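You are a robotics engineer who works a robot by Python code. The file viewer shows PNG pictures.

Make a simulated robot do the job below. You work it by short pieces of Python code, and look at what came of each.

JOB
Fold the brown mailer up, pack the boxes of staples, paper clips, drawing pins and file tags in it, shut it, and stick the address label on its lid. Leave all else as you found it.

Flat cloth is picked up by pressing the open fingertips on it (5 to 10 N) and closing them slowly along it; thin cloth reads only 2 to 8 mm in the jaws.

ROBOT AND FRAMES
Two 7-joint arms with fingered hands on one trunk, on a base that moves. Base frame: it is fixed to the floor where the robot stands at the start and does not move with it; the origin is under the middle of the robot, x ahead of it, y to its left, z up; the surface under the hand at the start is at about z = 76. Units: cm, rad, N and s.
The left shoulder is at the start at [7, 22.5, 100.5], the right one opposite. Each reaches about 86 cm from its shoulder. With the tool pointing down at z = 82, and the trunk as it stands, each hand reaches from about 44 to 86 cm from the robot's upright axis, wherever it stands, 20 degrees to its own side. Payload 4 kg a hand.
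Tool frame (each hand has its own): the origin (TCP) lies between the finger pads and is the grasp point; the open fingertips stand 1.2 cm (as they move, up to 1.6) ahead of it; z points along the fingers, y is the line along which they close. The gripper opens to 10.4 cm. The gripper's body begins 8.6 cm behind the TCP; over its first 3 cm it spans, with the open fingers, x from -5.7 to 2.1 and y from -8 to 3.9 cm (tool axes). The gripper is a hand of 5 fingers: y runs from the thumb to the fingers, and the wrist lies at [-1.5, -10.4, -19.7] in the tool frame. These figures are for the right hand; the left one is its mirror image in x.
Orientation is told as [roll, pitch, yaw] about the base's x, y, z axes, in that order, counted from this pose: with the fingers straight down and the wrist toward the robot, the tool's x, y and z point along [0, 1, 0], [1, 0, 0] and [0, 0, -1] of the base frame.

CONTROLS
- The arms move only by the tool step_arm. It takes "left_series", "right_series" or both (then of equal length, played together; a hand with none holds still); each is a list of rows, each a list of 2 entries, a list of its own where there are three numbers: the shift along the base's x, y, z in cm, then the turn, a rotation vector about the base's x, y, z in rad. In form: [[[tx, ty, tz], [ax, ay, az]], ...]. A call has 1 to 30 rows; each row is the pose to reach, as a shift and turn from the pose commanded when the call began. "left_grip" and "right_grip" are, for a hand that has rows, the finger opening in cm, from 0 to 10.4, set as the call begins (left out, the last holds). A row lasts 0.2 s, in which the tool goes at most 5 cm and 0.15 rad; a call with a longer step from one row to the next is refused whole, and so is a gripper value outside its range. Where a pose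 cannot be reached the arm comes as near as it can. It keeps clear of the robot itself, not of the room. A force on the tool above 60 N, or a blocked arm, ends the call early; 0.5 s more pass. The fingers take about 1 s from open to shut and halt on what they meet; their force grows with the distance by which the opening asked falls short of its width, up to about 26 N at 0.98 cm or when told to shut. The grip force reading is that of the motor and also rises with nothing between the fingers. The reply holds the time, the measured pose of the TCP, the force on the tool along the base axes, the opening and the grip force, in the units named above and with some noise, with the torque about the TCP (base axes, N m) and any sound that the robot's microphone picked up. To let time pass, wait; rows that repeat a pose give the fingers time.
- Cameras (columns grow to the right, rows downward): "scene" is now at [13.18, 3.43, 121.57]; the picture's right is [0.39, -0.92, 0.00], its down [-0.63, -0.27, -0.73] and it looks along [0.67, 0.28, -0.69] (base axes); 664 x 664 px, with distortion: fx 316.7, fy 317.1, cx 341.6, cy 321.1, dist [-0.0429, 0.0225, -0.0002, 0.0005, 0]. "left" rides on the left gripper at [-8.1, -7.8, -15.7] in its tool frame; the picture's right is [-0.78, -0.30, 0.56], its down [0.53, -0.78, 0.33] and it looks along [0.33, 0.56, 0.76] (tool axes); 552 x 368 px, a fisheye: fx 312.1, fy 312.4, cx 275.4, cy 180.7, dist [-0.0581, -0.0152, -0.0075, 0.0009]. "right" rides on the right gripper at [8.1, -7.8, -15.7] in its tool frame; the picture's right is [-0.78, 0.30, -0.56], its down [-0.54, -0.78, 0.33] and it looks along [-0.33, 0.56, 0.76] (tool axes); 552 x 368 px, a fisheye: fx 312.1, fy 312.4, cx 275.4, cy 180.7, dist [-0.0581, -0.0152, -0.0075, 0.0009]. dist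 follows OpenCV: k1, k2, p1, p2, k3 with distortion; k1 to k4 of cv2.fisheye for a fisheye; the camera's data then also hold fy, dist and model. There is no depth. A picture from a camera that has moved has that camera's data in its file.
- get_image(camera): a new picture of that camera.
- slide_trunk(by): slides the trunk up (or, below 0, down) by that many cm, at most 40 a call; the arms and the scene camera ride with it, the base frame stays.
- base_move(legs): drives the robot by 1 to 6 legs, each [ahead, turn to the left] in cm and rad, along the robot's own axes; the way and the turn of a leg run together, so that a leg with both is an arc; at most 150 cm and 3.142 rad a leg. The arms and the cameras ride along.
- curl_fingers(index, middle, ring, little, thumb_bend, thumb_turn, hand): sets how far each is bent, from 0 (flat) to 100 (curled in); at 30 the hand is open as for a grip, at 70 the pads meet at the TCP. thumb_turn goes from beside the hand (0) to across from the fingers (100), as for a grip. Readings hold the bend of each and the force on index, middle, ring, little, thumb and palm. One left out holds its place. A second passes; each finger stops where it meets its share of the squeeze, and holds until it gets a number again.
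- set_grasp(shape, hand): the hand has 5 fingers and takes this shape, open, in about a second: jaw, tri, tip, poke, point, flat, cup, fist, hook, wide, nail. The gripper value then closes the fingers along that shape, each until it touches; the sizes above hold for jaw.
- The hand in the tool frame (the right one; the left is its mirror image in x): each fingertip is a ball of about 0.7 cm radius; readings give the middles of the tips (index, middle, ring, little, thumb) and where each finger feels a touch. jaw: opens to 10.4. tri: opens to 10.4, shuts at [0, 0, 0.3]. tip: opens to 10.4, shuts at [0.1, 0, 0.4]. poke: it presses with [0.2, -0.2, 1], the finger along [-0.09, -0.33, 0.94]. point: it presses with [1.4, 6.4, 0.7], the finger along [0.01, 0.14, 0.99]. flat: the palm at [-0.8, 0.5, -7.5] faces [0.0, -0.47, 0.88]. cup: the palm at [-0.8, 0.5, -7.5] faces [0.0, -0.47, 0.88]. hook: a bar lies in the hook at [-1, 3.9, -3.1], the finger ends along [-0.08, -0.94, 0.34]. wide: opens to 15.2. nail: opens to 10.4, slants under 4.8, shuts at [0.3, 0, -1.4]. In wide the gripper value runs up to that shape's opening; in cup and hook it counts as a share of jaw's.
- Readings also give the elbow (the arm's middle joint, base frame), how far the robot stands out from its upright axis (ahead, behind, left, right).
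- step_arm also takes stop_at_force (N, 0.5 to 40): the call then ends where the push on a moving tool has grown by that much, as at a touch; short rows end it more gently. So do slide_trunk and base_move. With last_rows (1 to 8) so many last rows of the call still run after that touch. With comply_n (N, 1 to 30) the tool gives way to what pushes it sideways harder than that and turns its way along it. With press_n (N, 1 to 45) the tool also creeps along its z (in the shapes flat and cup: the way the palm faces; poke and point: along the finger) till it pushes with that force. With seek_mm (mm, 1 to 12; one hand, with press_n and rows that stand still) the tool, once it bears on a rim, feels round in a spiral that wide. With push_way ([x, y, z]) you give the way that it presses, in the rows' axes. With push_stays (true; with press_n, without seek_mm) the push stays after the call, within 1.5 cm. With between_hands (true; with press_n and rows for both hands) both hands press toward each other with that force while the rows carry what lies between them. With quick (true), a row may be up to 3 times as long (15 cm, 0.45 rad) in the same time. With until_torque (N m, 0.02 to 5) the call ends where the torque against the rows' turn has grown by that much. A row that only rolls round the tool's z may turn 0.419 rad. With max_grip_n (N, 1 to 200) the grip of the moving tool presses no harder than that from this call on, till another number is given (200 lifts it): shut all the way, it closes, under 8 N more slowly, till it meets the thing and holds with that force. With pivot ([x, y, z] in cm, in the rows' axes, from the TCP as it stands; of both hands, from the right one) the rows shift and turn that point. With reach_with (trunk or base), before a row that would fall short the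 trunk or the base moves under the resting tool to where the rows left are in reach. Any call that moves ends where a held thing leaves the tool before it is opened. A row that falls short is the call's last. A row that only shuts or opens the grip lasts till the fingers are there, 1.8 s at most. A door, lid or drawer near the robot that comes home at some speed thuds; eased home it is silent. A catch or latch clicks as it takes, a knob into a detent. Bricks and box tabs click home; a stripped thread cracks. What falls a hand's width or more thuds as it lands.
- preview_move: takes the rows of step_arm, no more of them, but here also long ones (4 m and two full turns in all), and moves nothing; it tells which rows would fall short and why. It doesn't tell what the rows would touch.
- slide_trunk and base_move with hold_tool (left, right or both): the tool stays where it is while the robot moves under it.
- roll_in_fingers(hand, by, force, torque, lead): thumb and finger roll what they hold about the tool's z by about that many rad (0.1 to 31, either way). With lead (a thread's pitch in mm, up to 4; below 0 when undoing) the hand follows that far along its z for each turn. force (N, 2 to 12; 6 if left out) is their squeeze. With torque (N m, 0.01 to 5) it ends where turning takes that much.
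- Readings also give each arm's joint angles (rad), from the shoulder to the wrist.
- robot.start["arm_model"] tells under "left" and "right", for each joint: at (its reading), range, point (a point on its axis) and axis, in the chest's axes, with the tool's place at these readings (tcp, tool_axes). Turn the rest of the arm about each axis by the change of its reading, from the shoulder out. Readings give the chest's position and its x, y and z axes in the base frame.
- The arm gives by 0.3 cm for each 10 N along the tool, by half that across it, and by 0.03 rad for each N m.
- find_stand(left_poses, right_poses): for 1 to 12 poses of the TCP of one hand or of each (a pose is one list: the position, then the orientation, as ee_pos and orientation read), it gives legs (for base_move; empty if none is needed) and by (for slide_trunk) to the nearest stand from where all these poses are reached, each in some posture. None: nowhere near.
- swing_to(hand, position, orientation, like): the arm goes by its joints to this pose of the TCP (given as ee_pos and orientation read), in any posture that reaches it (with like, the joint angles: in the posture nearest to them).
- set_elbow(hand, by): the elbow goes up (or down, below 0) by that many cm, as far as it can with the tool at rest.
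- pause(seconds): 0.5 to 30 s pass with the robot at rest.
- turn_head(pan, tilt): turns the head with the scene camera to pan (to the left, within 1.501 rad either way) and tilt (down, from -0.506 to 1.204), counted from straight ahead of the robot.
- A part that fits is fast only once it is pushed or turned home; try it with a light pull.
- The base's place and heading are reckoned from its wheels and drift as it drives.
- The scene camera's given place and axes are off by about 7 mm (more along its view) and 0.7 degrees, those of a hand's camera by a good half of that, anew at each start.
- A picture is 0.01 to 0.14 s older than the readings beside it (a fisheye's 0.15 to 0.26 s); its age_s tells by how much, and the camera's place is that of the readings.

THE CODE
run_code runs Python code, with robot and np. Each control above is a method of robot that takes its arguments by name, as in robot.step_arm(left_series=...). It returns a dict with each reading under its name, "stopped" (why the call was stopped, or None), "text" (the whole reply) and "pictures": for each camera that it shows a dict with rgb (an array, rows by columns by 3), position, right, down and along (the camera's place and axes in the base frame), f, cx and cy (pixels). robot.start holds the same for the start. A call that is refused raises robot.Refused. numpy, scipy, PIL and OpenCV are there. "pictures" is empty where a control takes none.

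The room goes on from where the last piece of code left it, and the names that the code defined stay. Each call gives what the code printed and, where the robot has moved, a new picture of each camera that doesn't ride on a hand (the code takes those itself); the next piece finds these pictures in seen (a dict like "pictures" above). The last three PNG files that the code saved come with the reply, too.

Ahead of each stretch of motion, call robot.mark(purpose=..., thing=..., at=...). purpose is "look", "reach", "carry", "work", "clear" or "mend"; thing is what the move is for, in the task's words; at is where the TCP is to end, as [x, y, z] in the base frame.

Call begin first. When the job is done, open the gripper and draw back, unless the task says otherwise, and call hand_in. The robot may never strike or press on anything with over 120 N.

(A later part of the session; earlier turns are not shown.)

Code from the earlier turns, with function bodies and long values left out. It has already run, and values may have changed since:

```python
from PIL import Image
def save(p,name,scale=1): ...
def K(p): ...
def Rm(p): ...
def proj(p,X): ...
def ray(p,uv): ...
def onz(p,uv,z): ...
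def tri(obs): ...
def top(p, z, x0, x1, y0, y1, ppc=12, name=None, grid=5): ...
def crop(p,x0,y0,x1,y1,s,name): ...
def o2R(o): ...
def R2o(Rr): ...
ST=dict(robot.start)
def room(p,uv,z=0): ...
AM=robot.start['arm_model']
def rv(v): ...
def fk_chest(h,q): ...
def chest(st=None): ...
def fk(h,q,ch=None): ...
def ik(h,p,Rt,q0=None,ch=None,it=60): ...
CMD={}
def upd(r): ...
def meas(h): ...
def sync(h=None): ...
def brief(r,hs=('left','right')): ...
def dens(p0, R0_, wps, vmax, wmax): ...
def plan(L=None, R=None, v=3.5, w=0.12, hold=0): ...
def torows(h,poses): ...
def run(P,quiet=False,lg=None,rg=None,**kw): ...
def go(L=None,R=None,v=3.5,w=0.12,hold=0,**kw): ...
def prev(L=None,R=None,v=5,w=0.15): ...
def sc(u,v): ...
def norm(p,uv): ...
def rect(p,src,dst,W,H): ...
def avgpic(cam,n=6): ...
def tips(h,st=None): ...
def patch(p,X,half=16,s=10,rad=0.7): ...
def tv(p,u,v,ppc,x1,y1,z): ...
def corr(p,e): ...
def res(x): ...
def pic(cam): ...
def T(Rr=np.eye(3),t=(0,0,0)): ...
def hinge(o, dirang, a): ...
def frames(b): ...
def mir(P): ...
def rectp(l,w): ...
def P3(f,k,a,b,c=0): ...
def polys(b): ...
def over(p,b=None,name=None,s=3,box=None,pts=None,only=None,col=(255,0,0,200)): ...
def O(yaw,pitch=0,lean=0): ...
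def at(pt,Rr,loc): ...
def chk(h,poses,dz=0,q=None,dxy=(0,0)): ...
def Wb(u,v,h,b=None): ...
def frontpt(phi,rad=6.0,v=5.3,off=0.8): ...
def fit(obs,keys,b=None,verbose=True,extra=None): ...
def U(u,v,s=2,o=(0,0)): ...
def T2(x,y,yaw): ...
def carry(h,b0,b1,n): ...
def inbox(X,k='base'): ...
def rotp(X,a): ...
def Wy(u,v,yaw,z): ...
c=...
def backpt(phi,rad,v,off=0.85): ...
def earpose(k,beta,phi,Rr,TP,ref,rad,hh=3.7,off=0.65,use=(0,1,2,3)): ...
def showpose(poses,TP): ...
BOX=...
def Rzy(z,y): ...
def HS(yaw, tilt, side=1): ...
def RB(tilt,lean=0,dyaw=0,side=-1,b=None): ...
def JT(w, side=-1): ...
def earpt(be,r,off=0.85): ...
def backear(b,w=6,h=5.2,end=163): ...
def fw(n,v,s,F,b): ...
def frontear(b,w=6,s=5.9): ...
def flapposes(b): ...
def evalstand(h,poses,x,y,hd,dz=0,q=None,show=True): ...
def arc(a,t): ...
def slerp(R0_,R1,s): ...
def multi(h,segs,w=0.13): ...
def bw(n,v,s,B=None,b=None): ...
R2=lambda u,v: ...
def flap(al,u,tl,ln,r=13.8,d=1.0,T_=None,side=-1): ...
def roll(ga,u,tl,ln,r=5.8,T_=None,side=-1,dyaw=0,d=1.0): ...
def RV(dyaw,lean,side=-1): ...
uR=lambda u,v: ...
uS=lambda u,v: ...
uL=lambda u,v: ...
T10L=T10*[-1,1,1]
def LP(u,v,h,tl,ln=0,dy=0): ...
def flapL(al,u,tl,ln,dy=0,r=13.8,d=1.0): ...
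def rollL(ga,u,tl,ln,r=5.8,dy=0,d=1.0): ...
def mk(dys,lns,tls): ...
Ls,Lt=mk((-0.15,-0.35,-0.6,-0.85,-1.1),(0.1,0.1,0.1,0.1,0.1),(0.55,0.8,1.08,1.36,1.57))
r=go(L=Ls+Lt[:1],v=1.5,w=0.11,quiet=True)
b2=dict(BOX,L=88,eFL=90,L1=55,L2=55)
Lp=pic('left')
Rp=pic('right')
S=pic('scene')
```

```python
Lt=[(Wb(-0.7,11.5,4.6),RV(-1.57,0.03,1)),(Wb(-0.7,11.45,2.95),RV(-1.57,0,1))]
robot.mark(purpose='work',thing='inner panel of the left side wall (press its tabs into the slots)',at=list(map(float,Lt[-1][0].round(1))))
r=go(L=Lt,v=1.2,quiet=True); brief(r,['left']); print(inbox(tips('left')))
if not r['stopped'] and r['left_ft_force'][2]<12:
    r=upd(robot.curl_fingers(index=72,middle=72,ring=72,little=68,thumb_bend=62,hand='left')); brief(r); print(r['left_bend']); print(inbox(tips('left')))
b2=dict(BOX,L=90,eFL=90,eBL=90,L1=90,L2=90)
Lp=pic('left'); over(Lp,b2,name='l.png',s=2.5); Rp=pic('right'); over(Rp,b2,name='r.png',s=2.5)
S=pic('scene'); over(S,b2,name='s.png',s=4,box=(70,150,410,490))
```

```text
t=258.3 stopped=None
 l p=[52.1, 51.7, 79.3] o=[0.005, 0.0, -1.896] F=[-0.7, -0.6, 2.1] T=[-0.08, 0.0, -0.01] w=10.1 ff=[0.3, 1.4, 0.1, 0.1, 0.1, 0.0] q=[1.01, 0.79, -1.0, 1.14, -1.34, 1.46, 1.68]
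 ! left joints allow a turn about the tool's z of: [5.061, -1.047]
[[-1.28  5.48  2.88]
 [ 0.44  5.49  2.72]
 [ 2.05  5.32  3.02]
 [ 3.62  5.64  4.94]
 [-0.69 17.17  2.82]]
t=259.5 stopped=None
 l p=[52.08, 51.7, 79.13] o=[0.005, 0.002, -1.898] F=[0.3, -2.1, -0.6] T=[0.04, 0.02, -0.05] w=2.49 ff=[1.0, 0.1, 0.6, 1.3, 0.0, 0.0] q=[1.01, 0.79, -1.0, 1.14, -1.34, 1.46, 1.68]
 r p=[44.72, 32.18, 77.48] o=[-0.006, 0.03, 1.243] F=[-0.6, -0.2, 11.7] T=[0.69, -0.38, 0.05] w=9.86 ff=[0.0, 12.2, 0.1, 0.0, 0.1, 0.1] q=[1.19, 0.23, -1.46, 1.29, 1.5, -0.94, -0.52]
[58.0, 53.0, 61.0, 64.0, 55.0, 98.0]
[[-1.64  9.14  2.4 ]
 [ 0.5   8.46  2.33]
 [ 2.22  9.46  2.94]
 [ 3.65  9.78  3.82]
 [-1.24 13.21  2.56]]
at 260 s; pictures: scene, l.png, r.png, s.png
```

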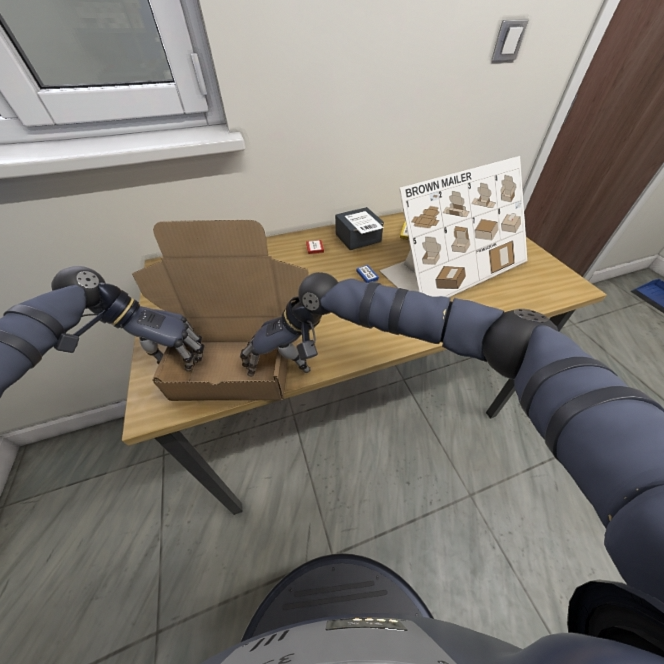

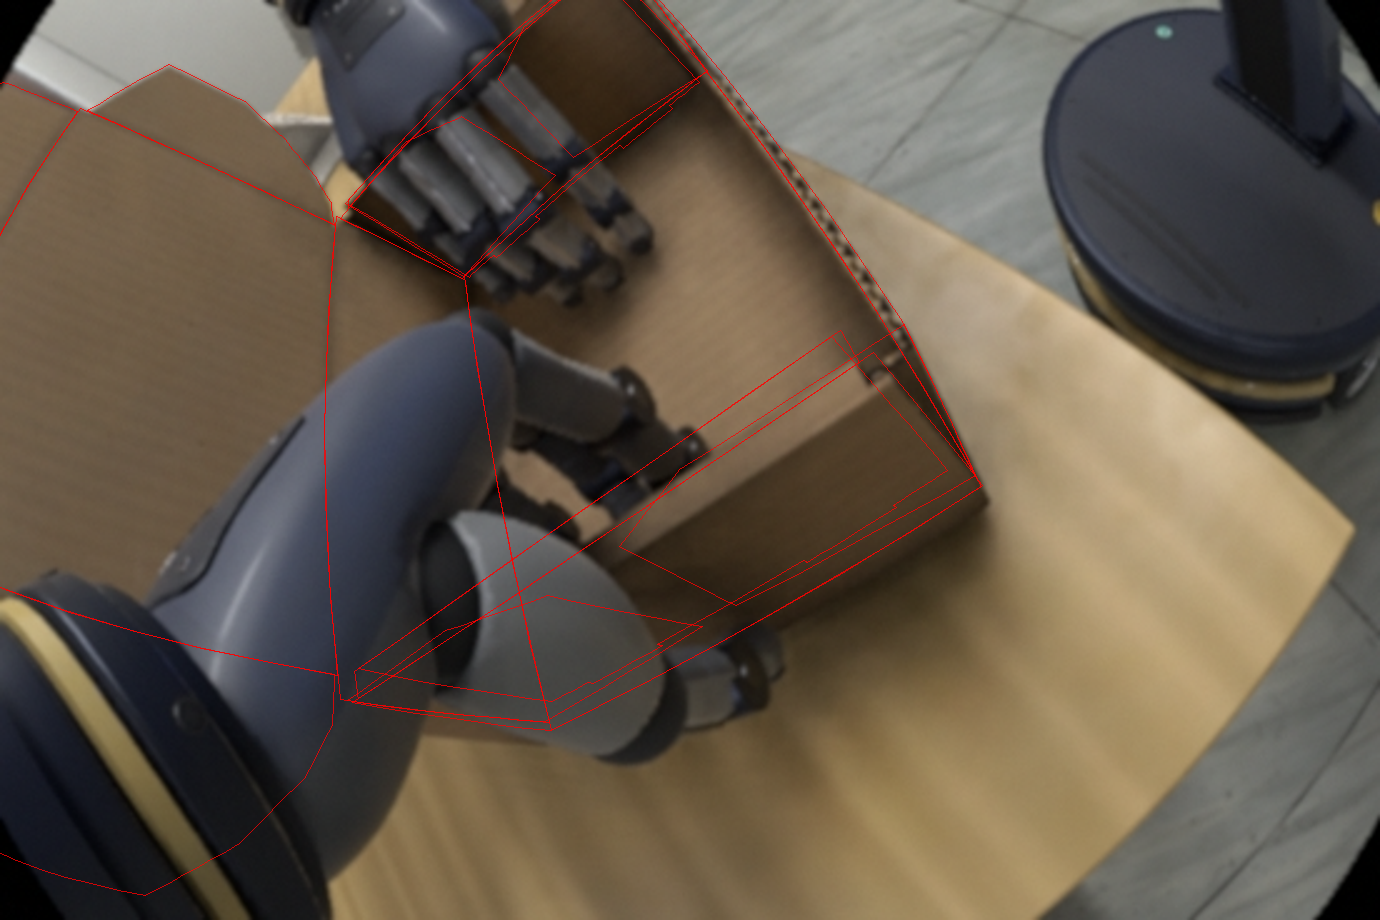

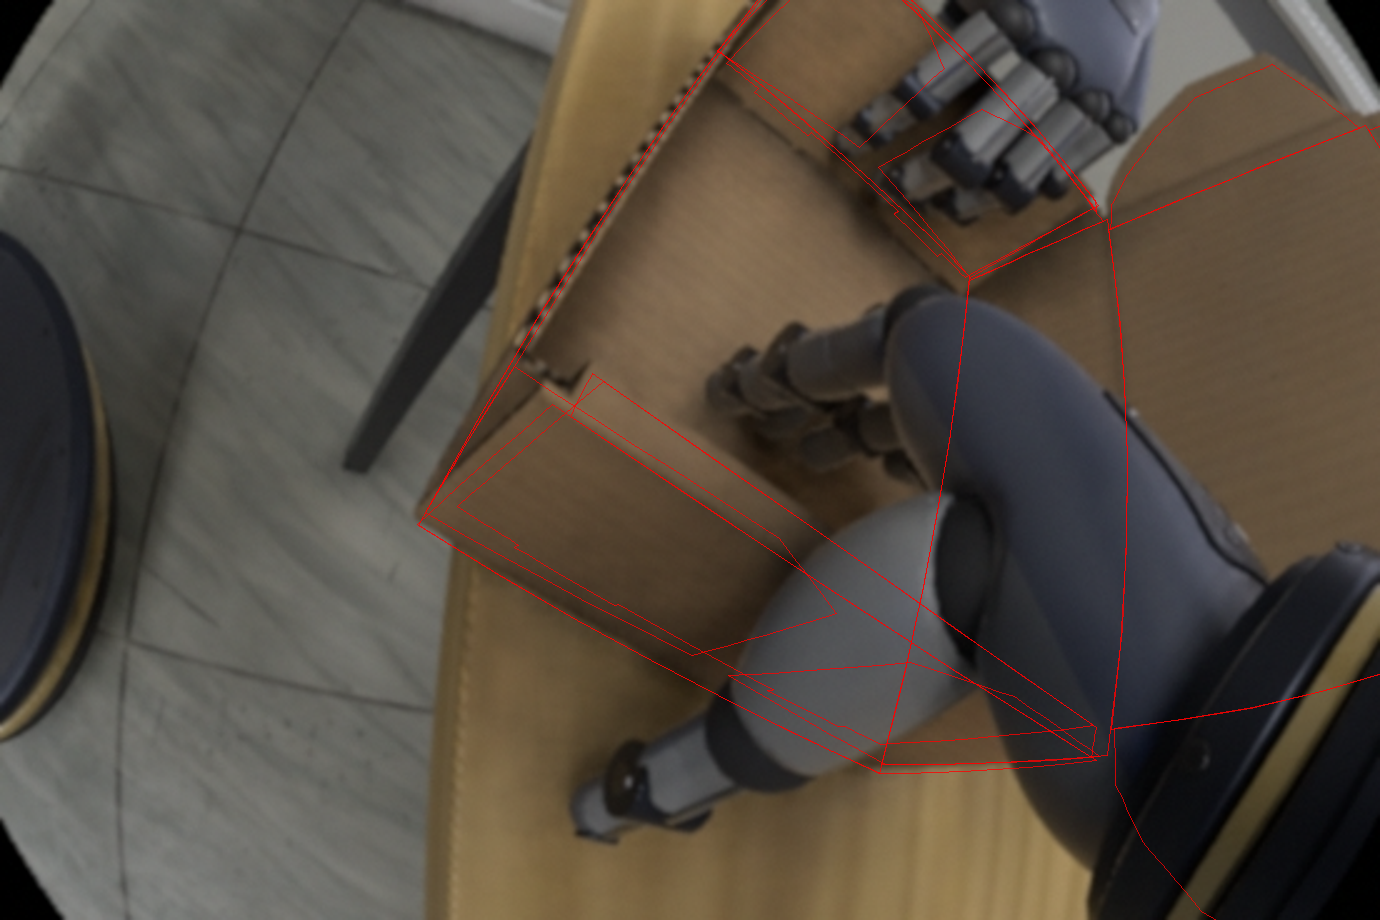

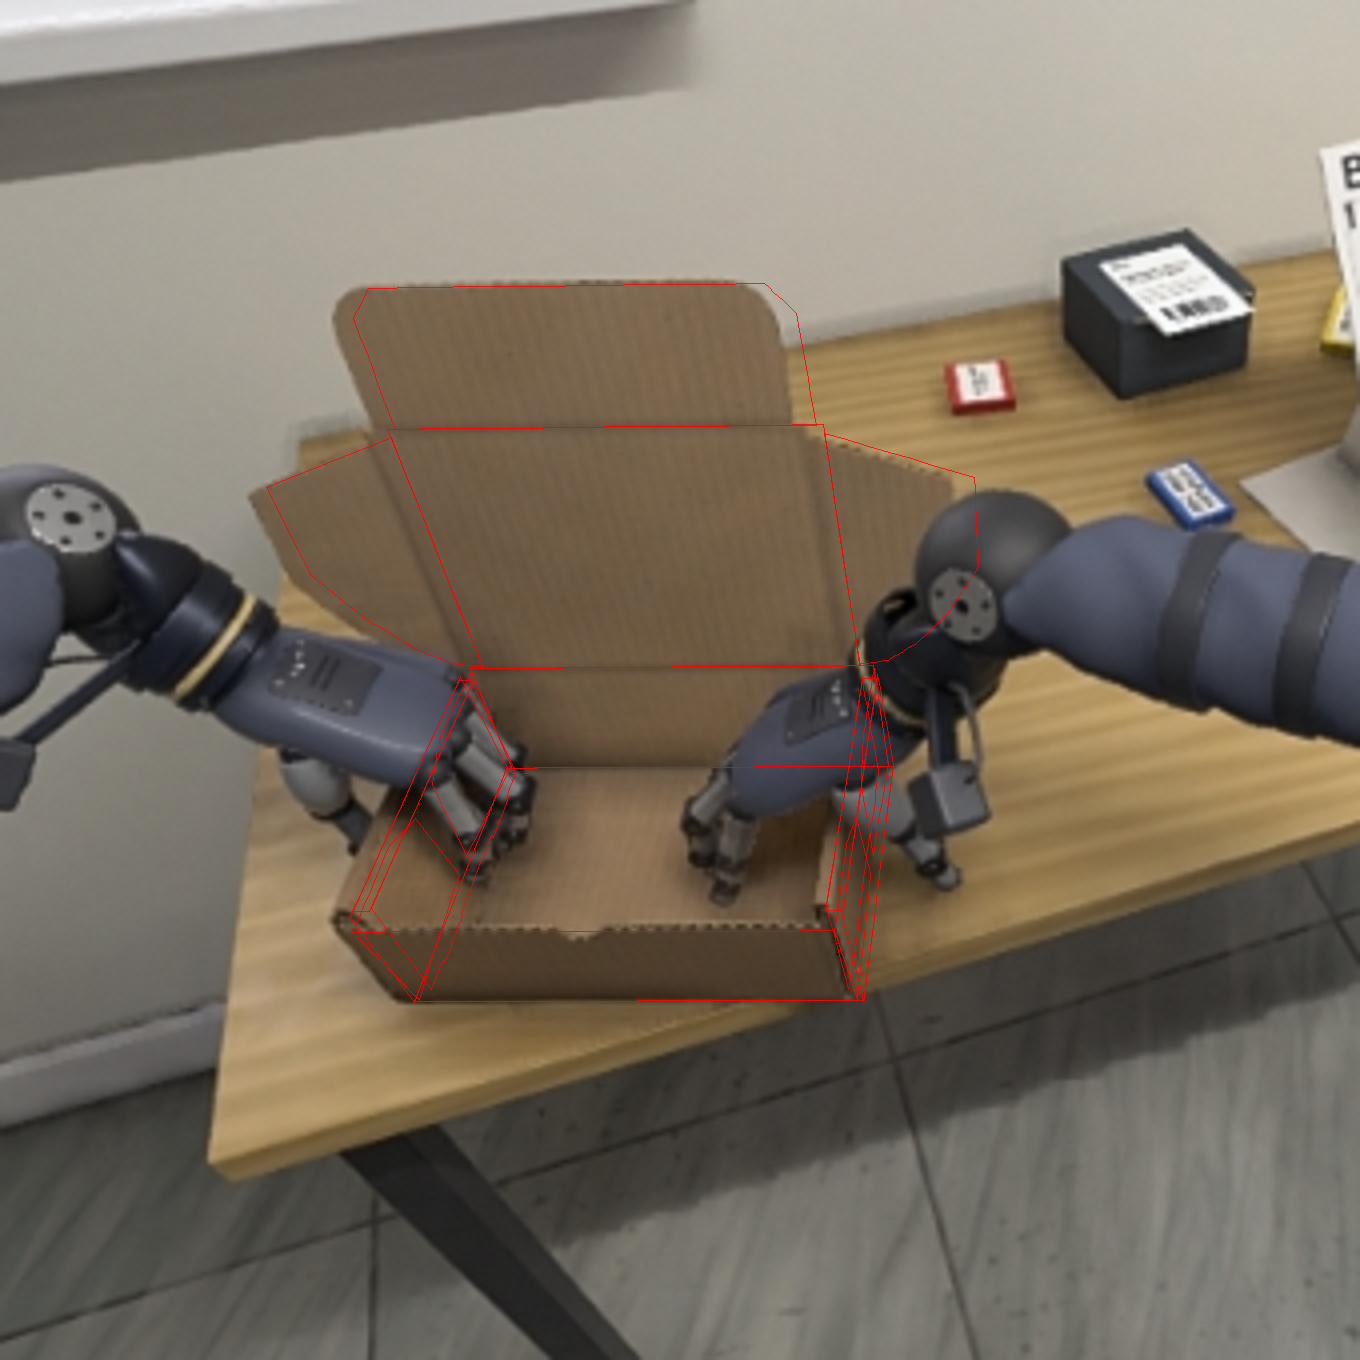

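```python
p,R_=CMD['left']
r=go(L=[(p+rv([0,0,BOX['yaw']])@np.array([0,0.2,-0.2]),R_)],hold=5,lg=0,quiet=True); print(r['text']); print(inbox(tips('left')))
Lp=pic('left'); over(Lp,b2,name='l.png',s=2.5); Rp=pic('right'); over(Rp,b2,name='r.png',s=2.5)
```

```text
time_s: 261.3
left_ee_pos: [52.14, 51.94, 78.99]
left_orientation: [0.005, 0.0, -1.896]
left_ft_force: [-0.9, -0.6, 1.3]
left_mean force: [-1.0, -0.54, 0.73]
left_wrist_torque: [-0.05, 0.03, -0.03]
left_width: 0.98
left_grip_force: 25.7
left_shape: jaw
left_bend: [70.0, 69.0, 68.0, 70.0, 65.0, 100.0]
left_finger forces: [12.7, 6.2, 0.3, 0.7, 20.2, 0.0]
left_fingertips: [[-0.62, 1.0, 0.31], [1.05, 1.09, 0.4], [2.71, 1.04, -0.08], [4.35, 0.97, -1.24], [-0.13, -0.95, 0.2]]
left_touch: [[-0.62, 0.48, 0.26], [1.04, 0.52, 0.28], -, [4.27, 0.45, -1.35], [-0.12, -0.37, 0.1]]
left_joint angles: [1.014, 0.787, -1.002, 1.131, -1.337, 1.457, 1.667]
left_elbow: [28.57, 73.69, 100.63]
right_ee_pos: [44.75, 32.5, 77.57]
right_orientation: [-0.009, 0.022, 1.238]
right_ft_force: [2.0, 3.2, 15.9]
right_mean force: [1.84, 2.95, 14.22]
right_still pressing with: 14
right_wrist_torque: [0.87, -0.47, -0.09]
right_width: 9.83
right_grip_force: 0.1
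right_shape: jaw
right_bend: [30.0, 30.0, 30.0, 30.0, 34.0, 97.0]
right_finger forces: [0.0, 15.0, 0.0, 0.1, 0.0, 0.0]
right_fingertips: [[0.52, 5.81, 0.31], [-1.08, 5.88, 0.41], [-2.74, 5.89, 0.01], [-4.31, 5.68, -1.86], [0.06, -5.92, 0.21]]
right_touch: [-, [-0.93, 6.09, 1.09], -, -, -]
right_joint angles: [1.19, 0.227, -1.457, 1.295, 1.496, -0.927, -0.518]
right_elbow: [20.64, 0.99, 100.56]
left joints allow a turn about the tool's z of: [5.061, -1.047]
trunk travel left (down, up): [-62.0, 32.0]
robot x, y, heading: [-9.14, 37.03, -0.231]
stands out: [63.2, 27.0, 52.3, 35.0]
chest position: [-9.39, 36.92, 112.56]
chest axes: [[0.9734, -0.2291, 0.0014], [0.2291, 0.9734, -0.0001], [-0.0013, 0.0004, 1.0]]
head pan, tilt: [-0.098, 0.801]
[[-1.33 10.56  2.48]
 [ 0.34 10.48  2.4 ]
 [ 2.   10.53  2.88]
 [ 3.63 10.61  4.05]
 [-0.85 12.51  2.59]]
at 261 s; pictures: scene, l.png, r.png
```

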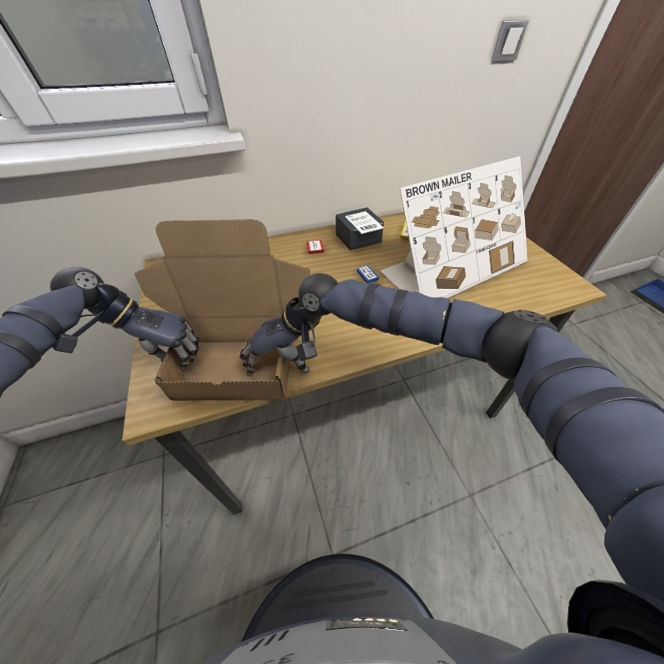

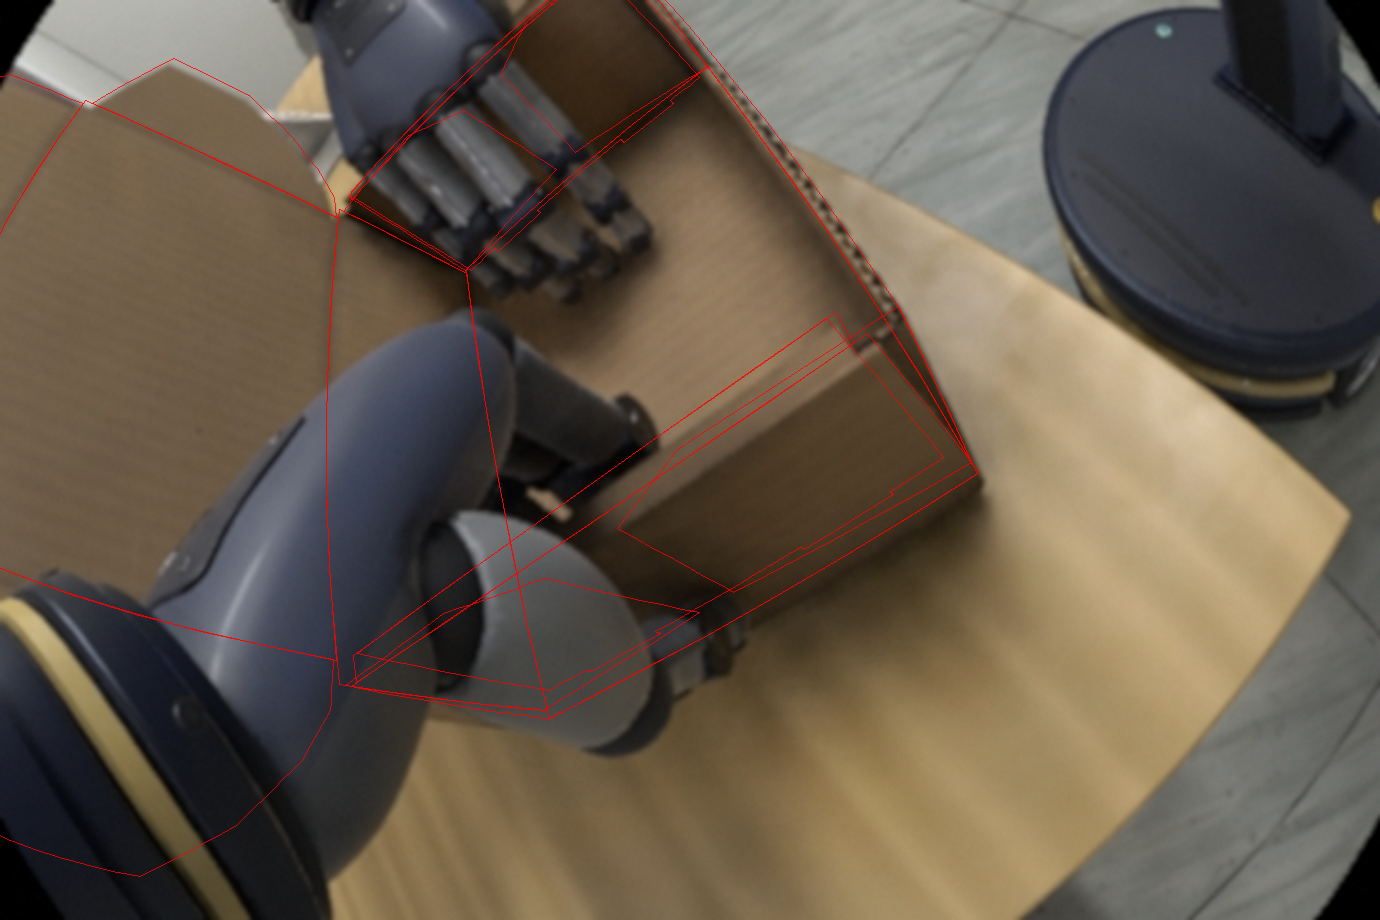

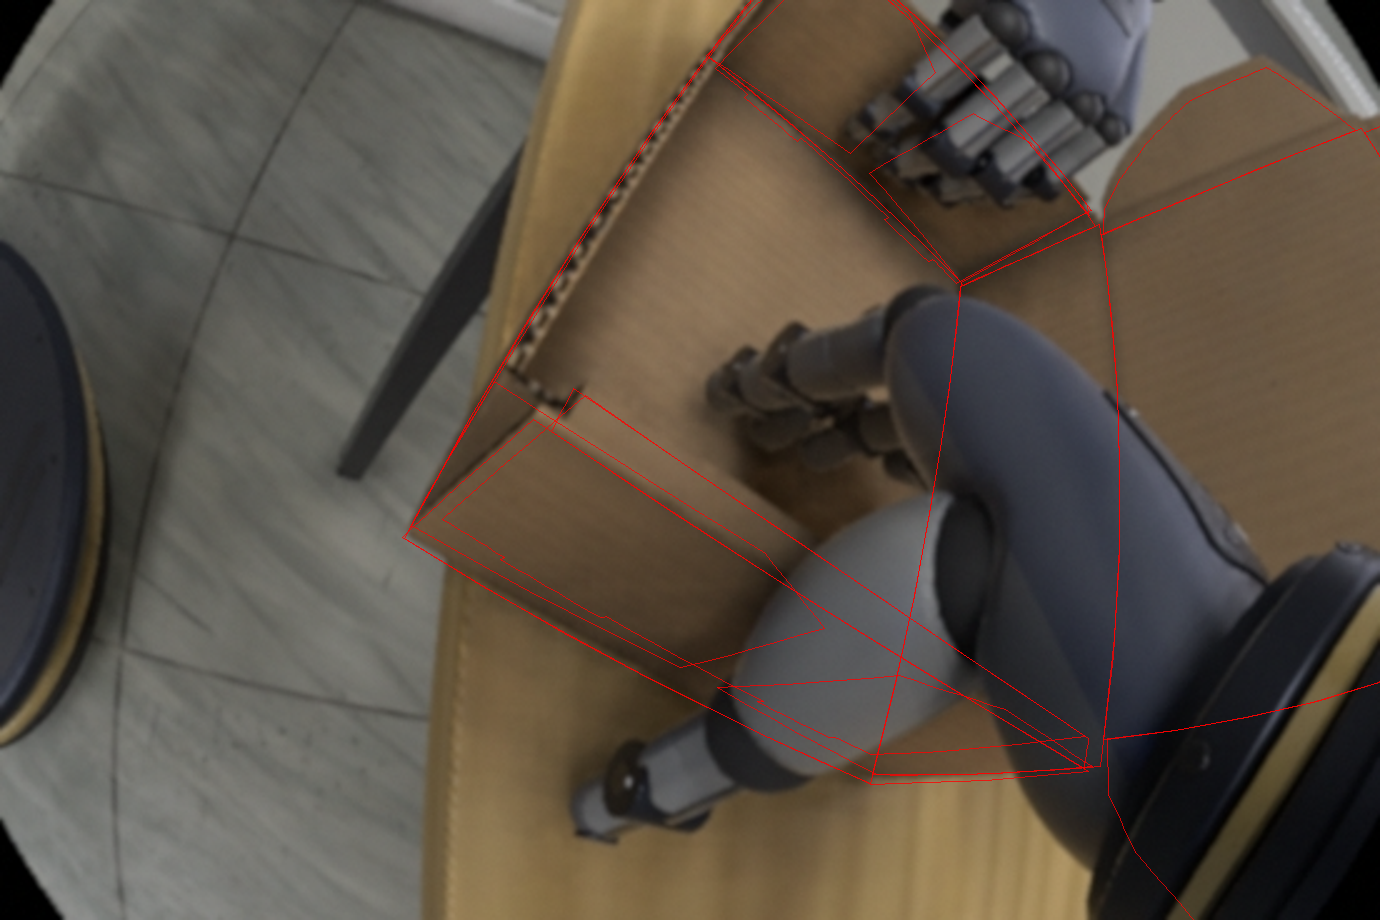

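```python
Lp=avgpic('left',8); Rp=avgpic('right',8)
def enh(p,box,s,name,g=0.55):
    a=p['rgb'][box[1]:box[3],box[0]:box[2]].astype(float)/255
    a=(a/np.percentile(a,99.5)).clip(0,1)**g
    Image.fromarray((a*255).astype(np.uint8)).resize((int((box[2]-box[0])*s),int((box[3]-box[1])*s)),Image.BICUBIC).save(name)
enh(Lp,(170,0,310,120),9,'l.png'); enh(Rp,(270,0,420,130),9,'r.png')
```

```text
at 261 s; pictures: l.png, r.png
```

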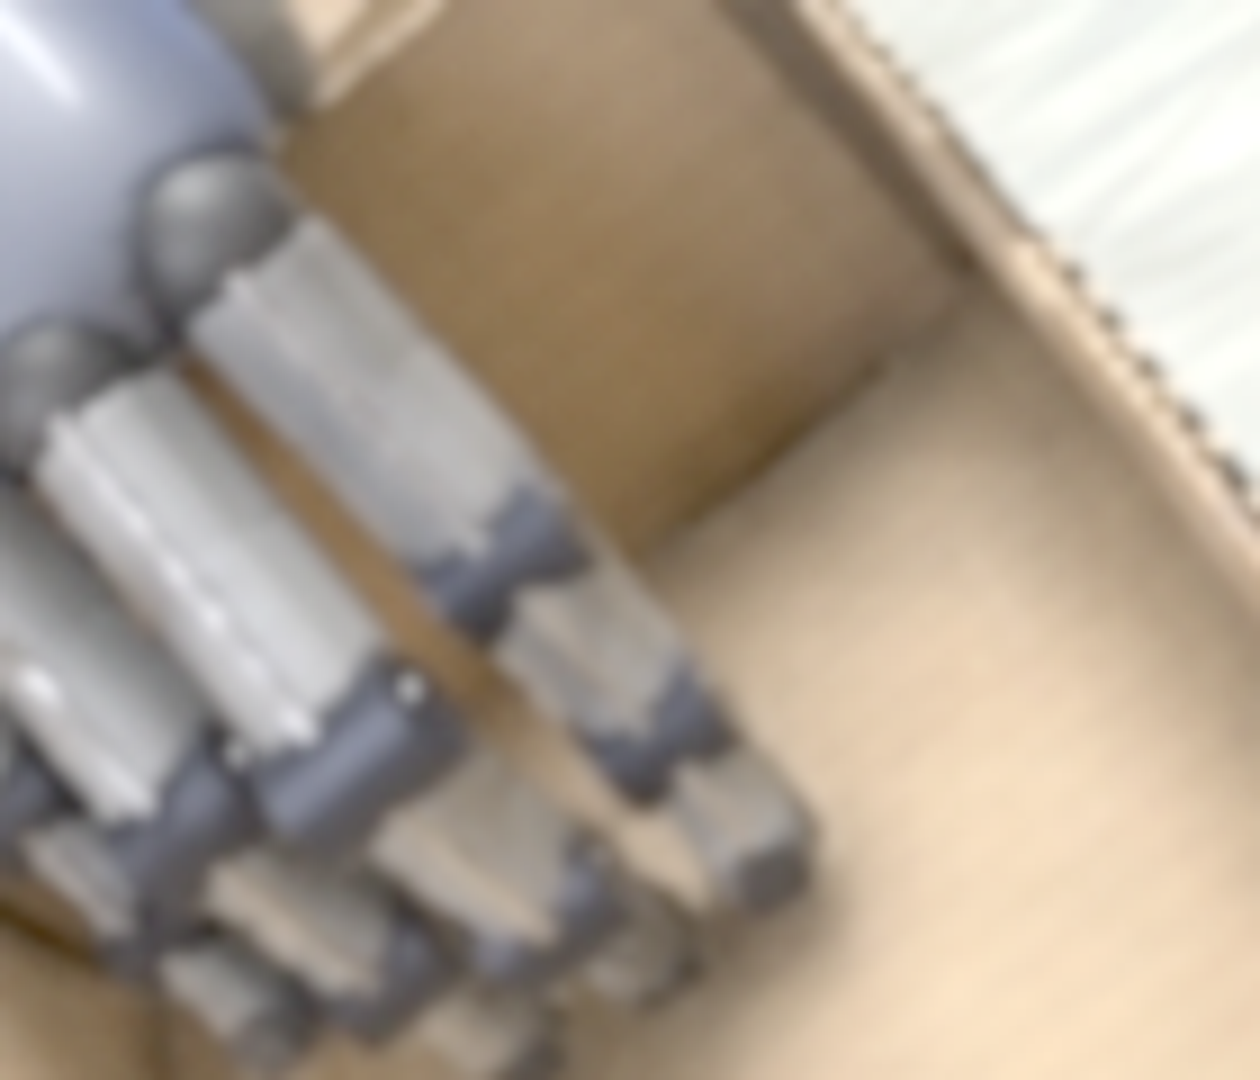

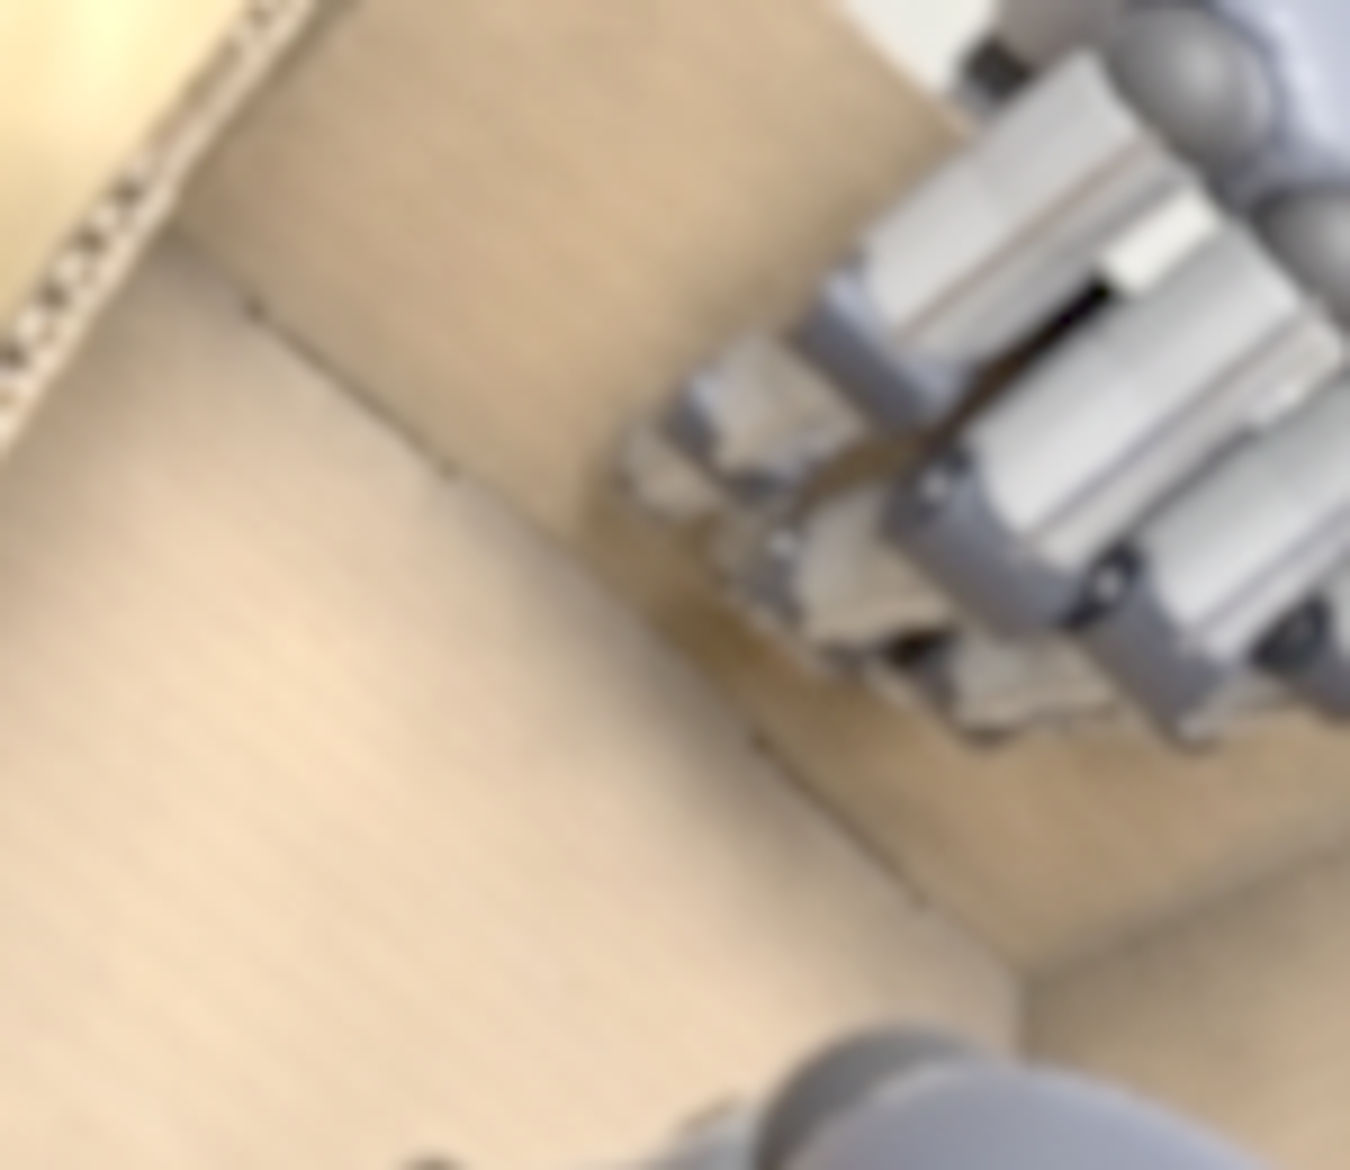

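```python
S=avgpic('scene',8); Lp=avgpic('left',4)
crop(S,290,140,540,310,6,'s.png')
# base disc height from the left camera
for z in (15,20,25,30,35):
    P=np.array([onz(Lp,R2(*q),z)[:2] for q in [(1046,150),(1075,60),(1150,12),(1075,250),(1160,335),(1290,372)]])
    print(z,np.linalg.norm(P-[-9.14,37.03],axis=1).round(1), [(rv([0,0,0.231])@(onz(Lp,R2(*q),z)-[-9.14,37.03,0]))[:2].round(1) for q in [(1218,82),(1325,160),(1365,110)]])
c,C=chest(); print(c); print(fk('left',np.array(ST['left_joint angles']),(c,C))[2])
save(Lp,'l.png',2.5)
```

```text
Traceback (most recent call last):
  File "code114", line 6, in <module>
    print(z,np.linalg.norm(P-[-9.14,37.03],axis=1).round(1), [(rv([0,0,0.231])@(onz(Lp,R2(*q),z)-[-9.14,37.03,0]))[:2].round(1) for q in [(1218,82),(1325,160),(1365,110)]])
                           ~^~~~~~~~~~~~~~
ValueError: operands could not be broadcast together with shapes (6,1,3) (2,)
at 261 s; pictures: s.png
```

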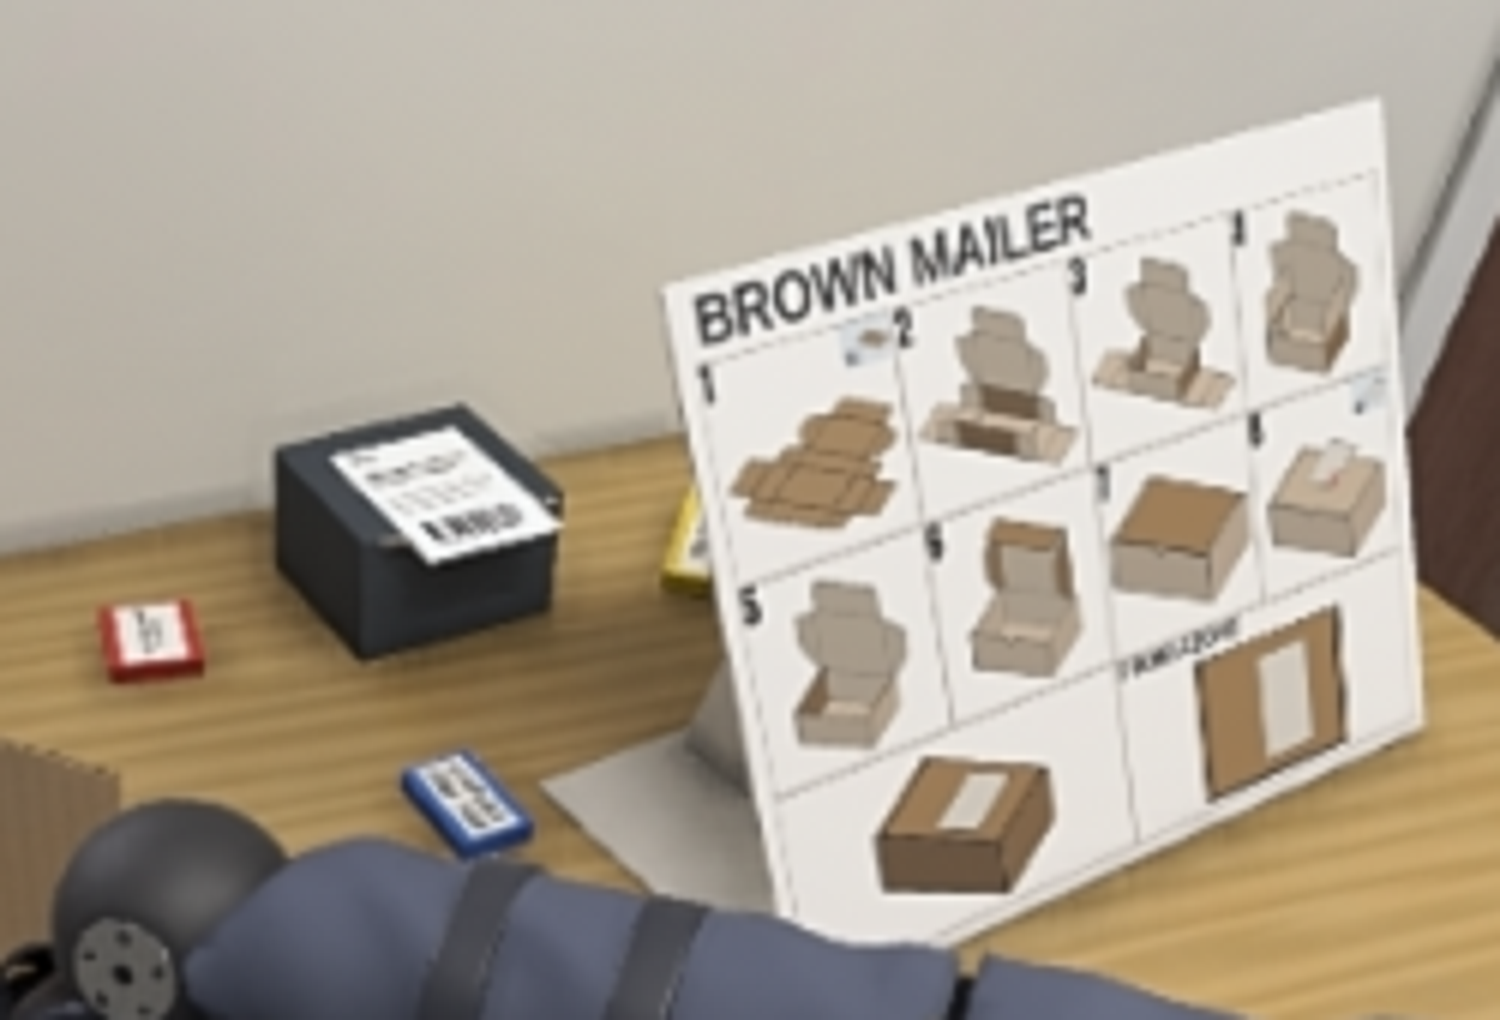

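```python
oz=lambda p,uv,z: np.array(onz(p,uv,z)).reshape(-1)
for z in (15,20,25,30,35):
    P=np.array([oz(Lp,R2(*q),z)[:2] for q in [(1046,150),(1075,60),(1150,12),(1075,250),(1160,335),(1290,372)]])
    print(z,np.linalg.norm(P-[-9.14,37.03],axis=1).round(1), [(rv([0,0,0.231])@(oz(Lp,R2(*q),z)-[-9.14,37.03,0]))[:2].round(1) for q in [(1218,82),(1325,160),(1365,110)]])
c,C=chest(); print(c); print(np.round(fk('left',np.array(ST['left_joint angles']),(c,C))[2],1))
Q=lambda u,v:U(u,v,6,(290,140))
for n,q,z in [('yel bottom',(665,592),76),('yel bottom2',(705,600),76),('yel top far',(693,485),78),('yel top near',(662,572),78),
  ('prn fl',(362,658),76),('prn fr',(550,606),76),('prn bl',(277,570),76),('red',(110,684),76),('red',(203,676),76),('red t',(97,606),77.7),('red t',(188,598),77.7),('blue',(465,858),76),('blue',(533,838),76),('blue t',(402,772),77.7),('blue t',(465,748),77.7),
  ('foot',(540,782),76),('foot',(690,735),76),('card br',(1422,725),76)]:
    print(n,oz(S,Q(*q),z).round(1))
for z in (82,83,84,85,86):
    print(z,[oz(S,Q(*q),z)[:2].round(1).tolist() for q in [(360,545),(562,498),(277,452),(463,402)]],'label',[oz(S,Q(*q),z)[:2].round(1).tolist() for q in [(430,565),(564,525),(331,455),(452,425)]])
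for z in (100,102,103,104):
    print(z,oz(S,Q(660,287),z).round(1),oz(S,Q(1381,97),z).round(1))
S0=robot.start['pictures']['scene']; print(S0['position']); save(S0,'s0.png',2); save(Lp,'l.png',2.5)
```

```text
15 [30.4 36.1 39.9 26.1 23.5 22.6] [array([-14.5, -16.8]), array([-16.1,   3.3]), array([-32.9,   3.3])]
20 [28.2 31.6 33.9 26.4 25.5 24.9] [array([-10.5, -13.5]), array([-12. ,   5.4]), array([-27.8,   5.4])]
25 [26.7 27.4 28.  27.1 27.7 27.3] [array([ -6.6, -10.1]), array([-8. ,  7.5]), array([-22.6,   7.5])]
30 [25.8 23.7 22.3 28.3 29.8 29.6] [array([-2.6, -6.7]), array([-3.9,  9.6]), array([-17.5,   9.7])]
35 [25.7 21.  16.9 29.8 32.1 32. ] [array([ 1.4, -3.3]), array([ 0.2, 11.8]), array([-12.4,  11.8])]
[ -9.39  36.92 112.56]
[[  1.   50.4 112.6]
 [  2.6  57.2 112.6]
 [  9.9  62.7 108.9]
 [ 28.5  73.9 100.6]
 [ 38.1  71.1  99.5]
 [ 56.9  61.5  98.9]
 [ 55.9  58.4  94.5]]
yel bottom [ 85.1 -17.1  76. ]
yel bottom2 [ 83.7 -18.9  76. ]
yel top far [ 92.2 -22.2  78. ]
yel top near [ 84.2 -16.1  78. ]
prn fl [84.5  1.2 76. ]
prn fr [ 85.9 -10.4  76. ]
prn bl [94.5  2.7 76. ]
red [86.7 14.6 76. ]
red [85.7  9.8 76. ]
red t [91.5 13.9 77.7]
red t [90.7  9.1 77.7]
blue [67.1  2.5 76. ]
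blue [67.5 -1.1 76. ]
blue t [72.3  3.8 77.7]
blue t [73.1  0.1 77.7]
foot [71.4 -3.3 76. ]
foot [ 72.5 -12.1  76. ]
card br [ 60.9 -48.8  76. ]
82 [[85.8, 1.0], [86.8, -10.9], [96.7, 1.9], [98.8, -10.2]] label [[82.8, -1.7], [84.2, -9.8], [95.3, -0.8], [96.4, -8.5]]
83 [[84.2, 1.6], [85.2, -10.1], [94.8, 2.5], [96.9, -9.3]] label [[81.3, -1.0], [82.6, -9.0], [93.6, -0.2], [94.6, -7.7]]
84 [[82.6, 2.2], [83.6, -9.2], [93.0, 3.1], [95.1, -8.5]] label [[79.7, -0.4], [81.0, -8.2], [91.8, 0.5], [92.8, -6.9]]
85 [[81.0, 2.9], [81.9, -8.4], [91.2, 3.7], [93.2, -7.6]] label [[78.2, 0.3], [79.5, -7.4], [90.0, 1.1], [90.9, -6.1]]
86 [[79.4, 3.5], [80.3, -7.5], [89.4, 4.3], [91.3, -6.8]] label [[76.6, 1.0], [77.9, -6.5], [88.2, 1.8], [89.1, -5.3]]
100 [ 72.1  -6.8 100. ] [ 81.  -51.8 100. ]
102 [ 68.   -4.4 102. ] [ 76.3 -46.7 102. ]
103 [ 65.9  -3.2 103. ] [ 74.  -44.1 103. ]
104 [ 63.8  -2.  104. ] [ 71.7 -41.6 104. ]
[ 13.18   3.43 121.57]
at 261 s; pictures: s0.png, l.png
```

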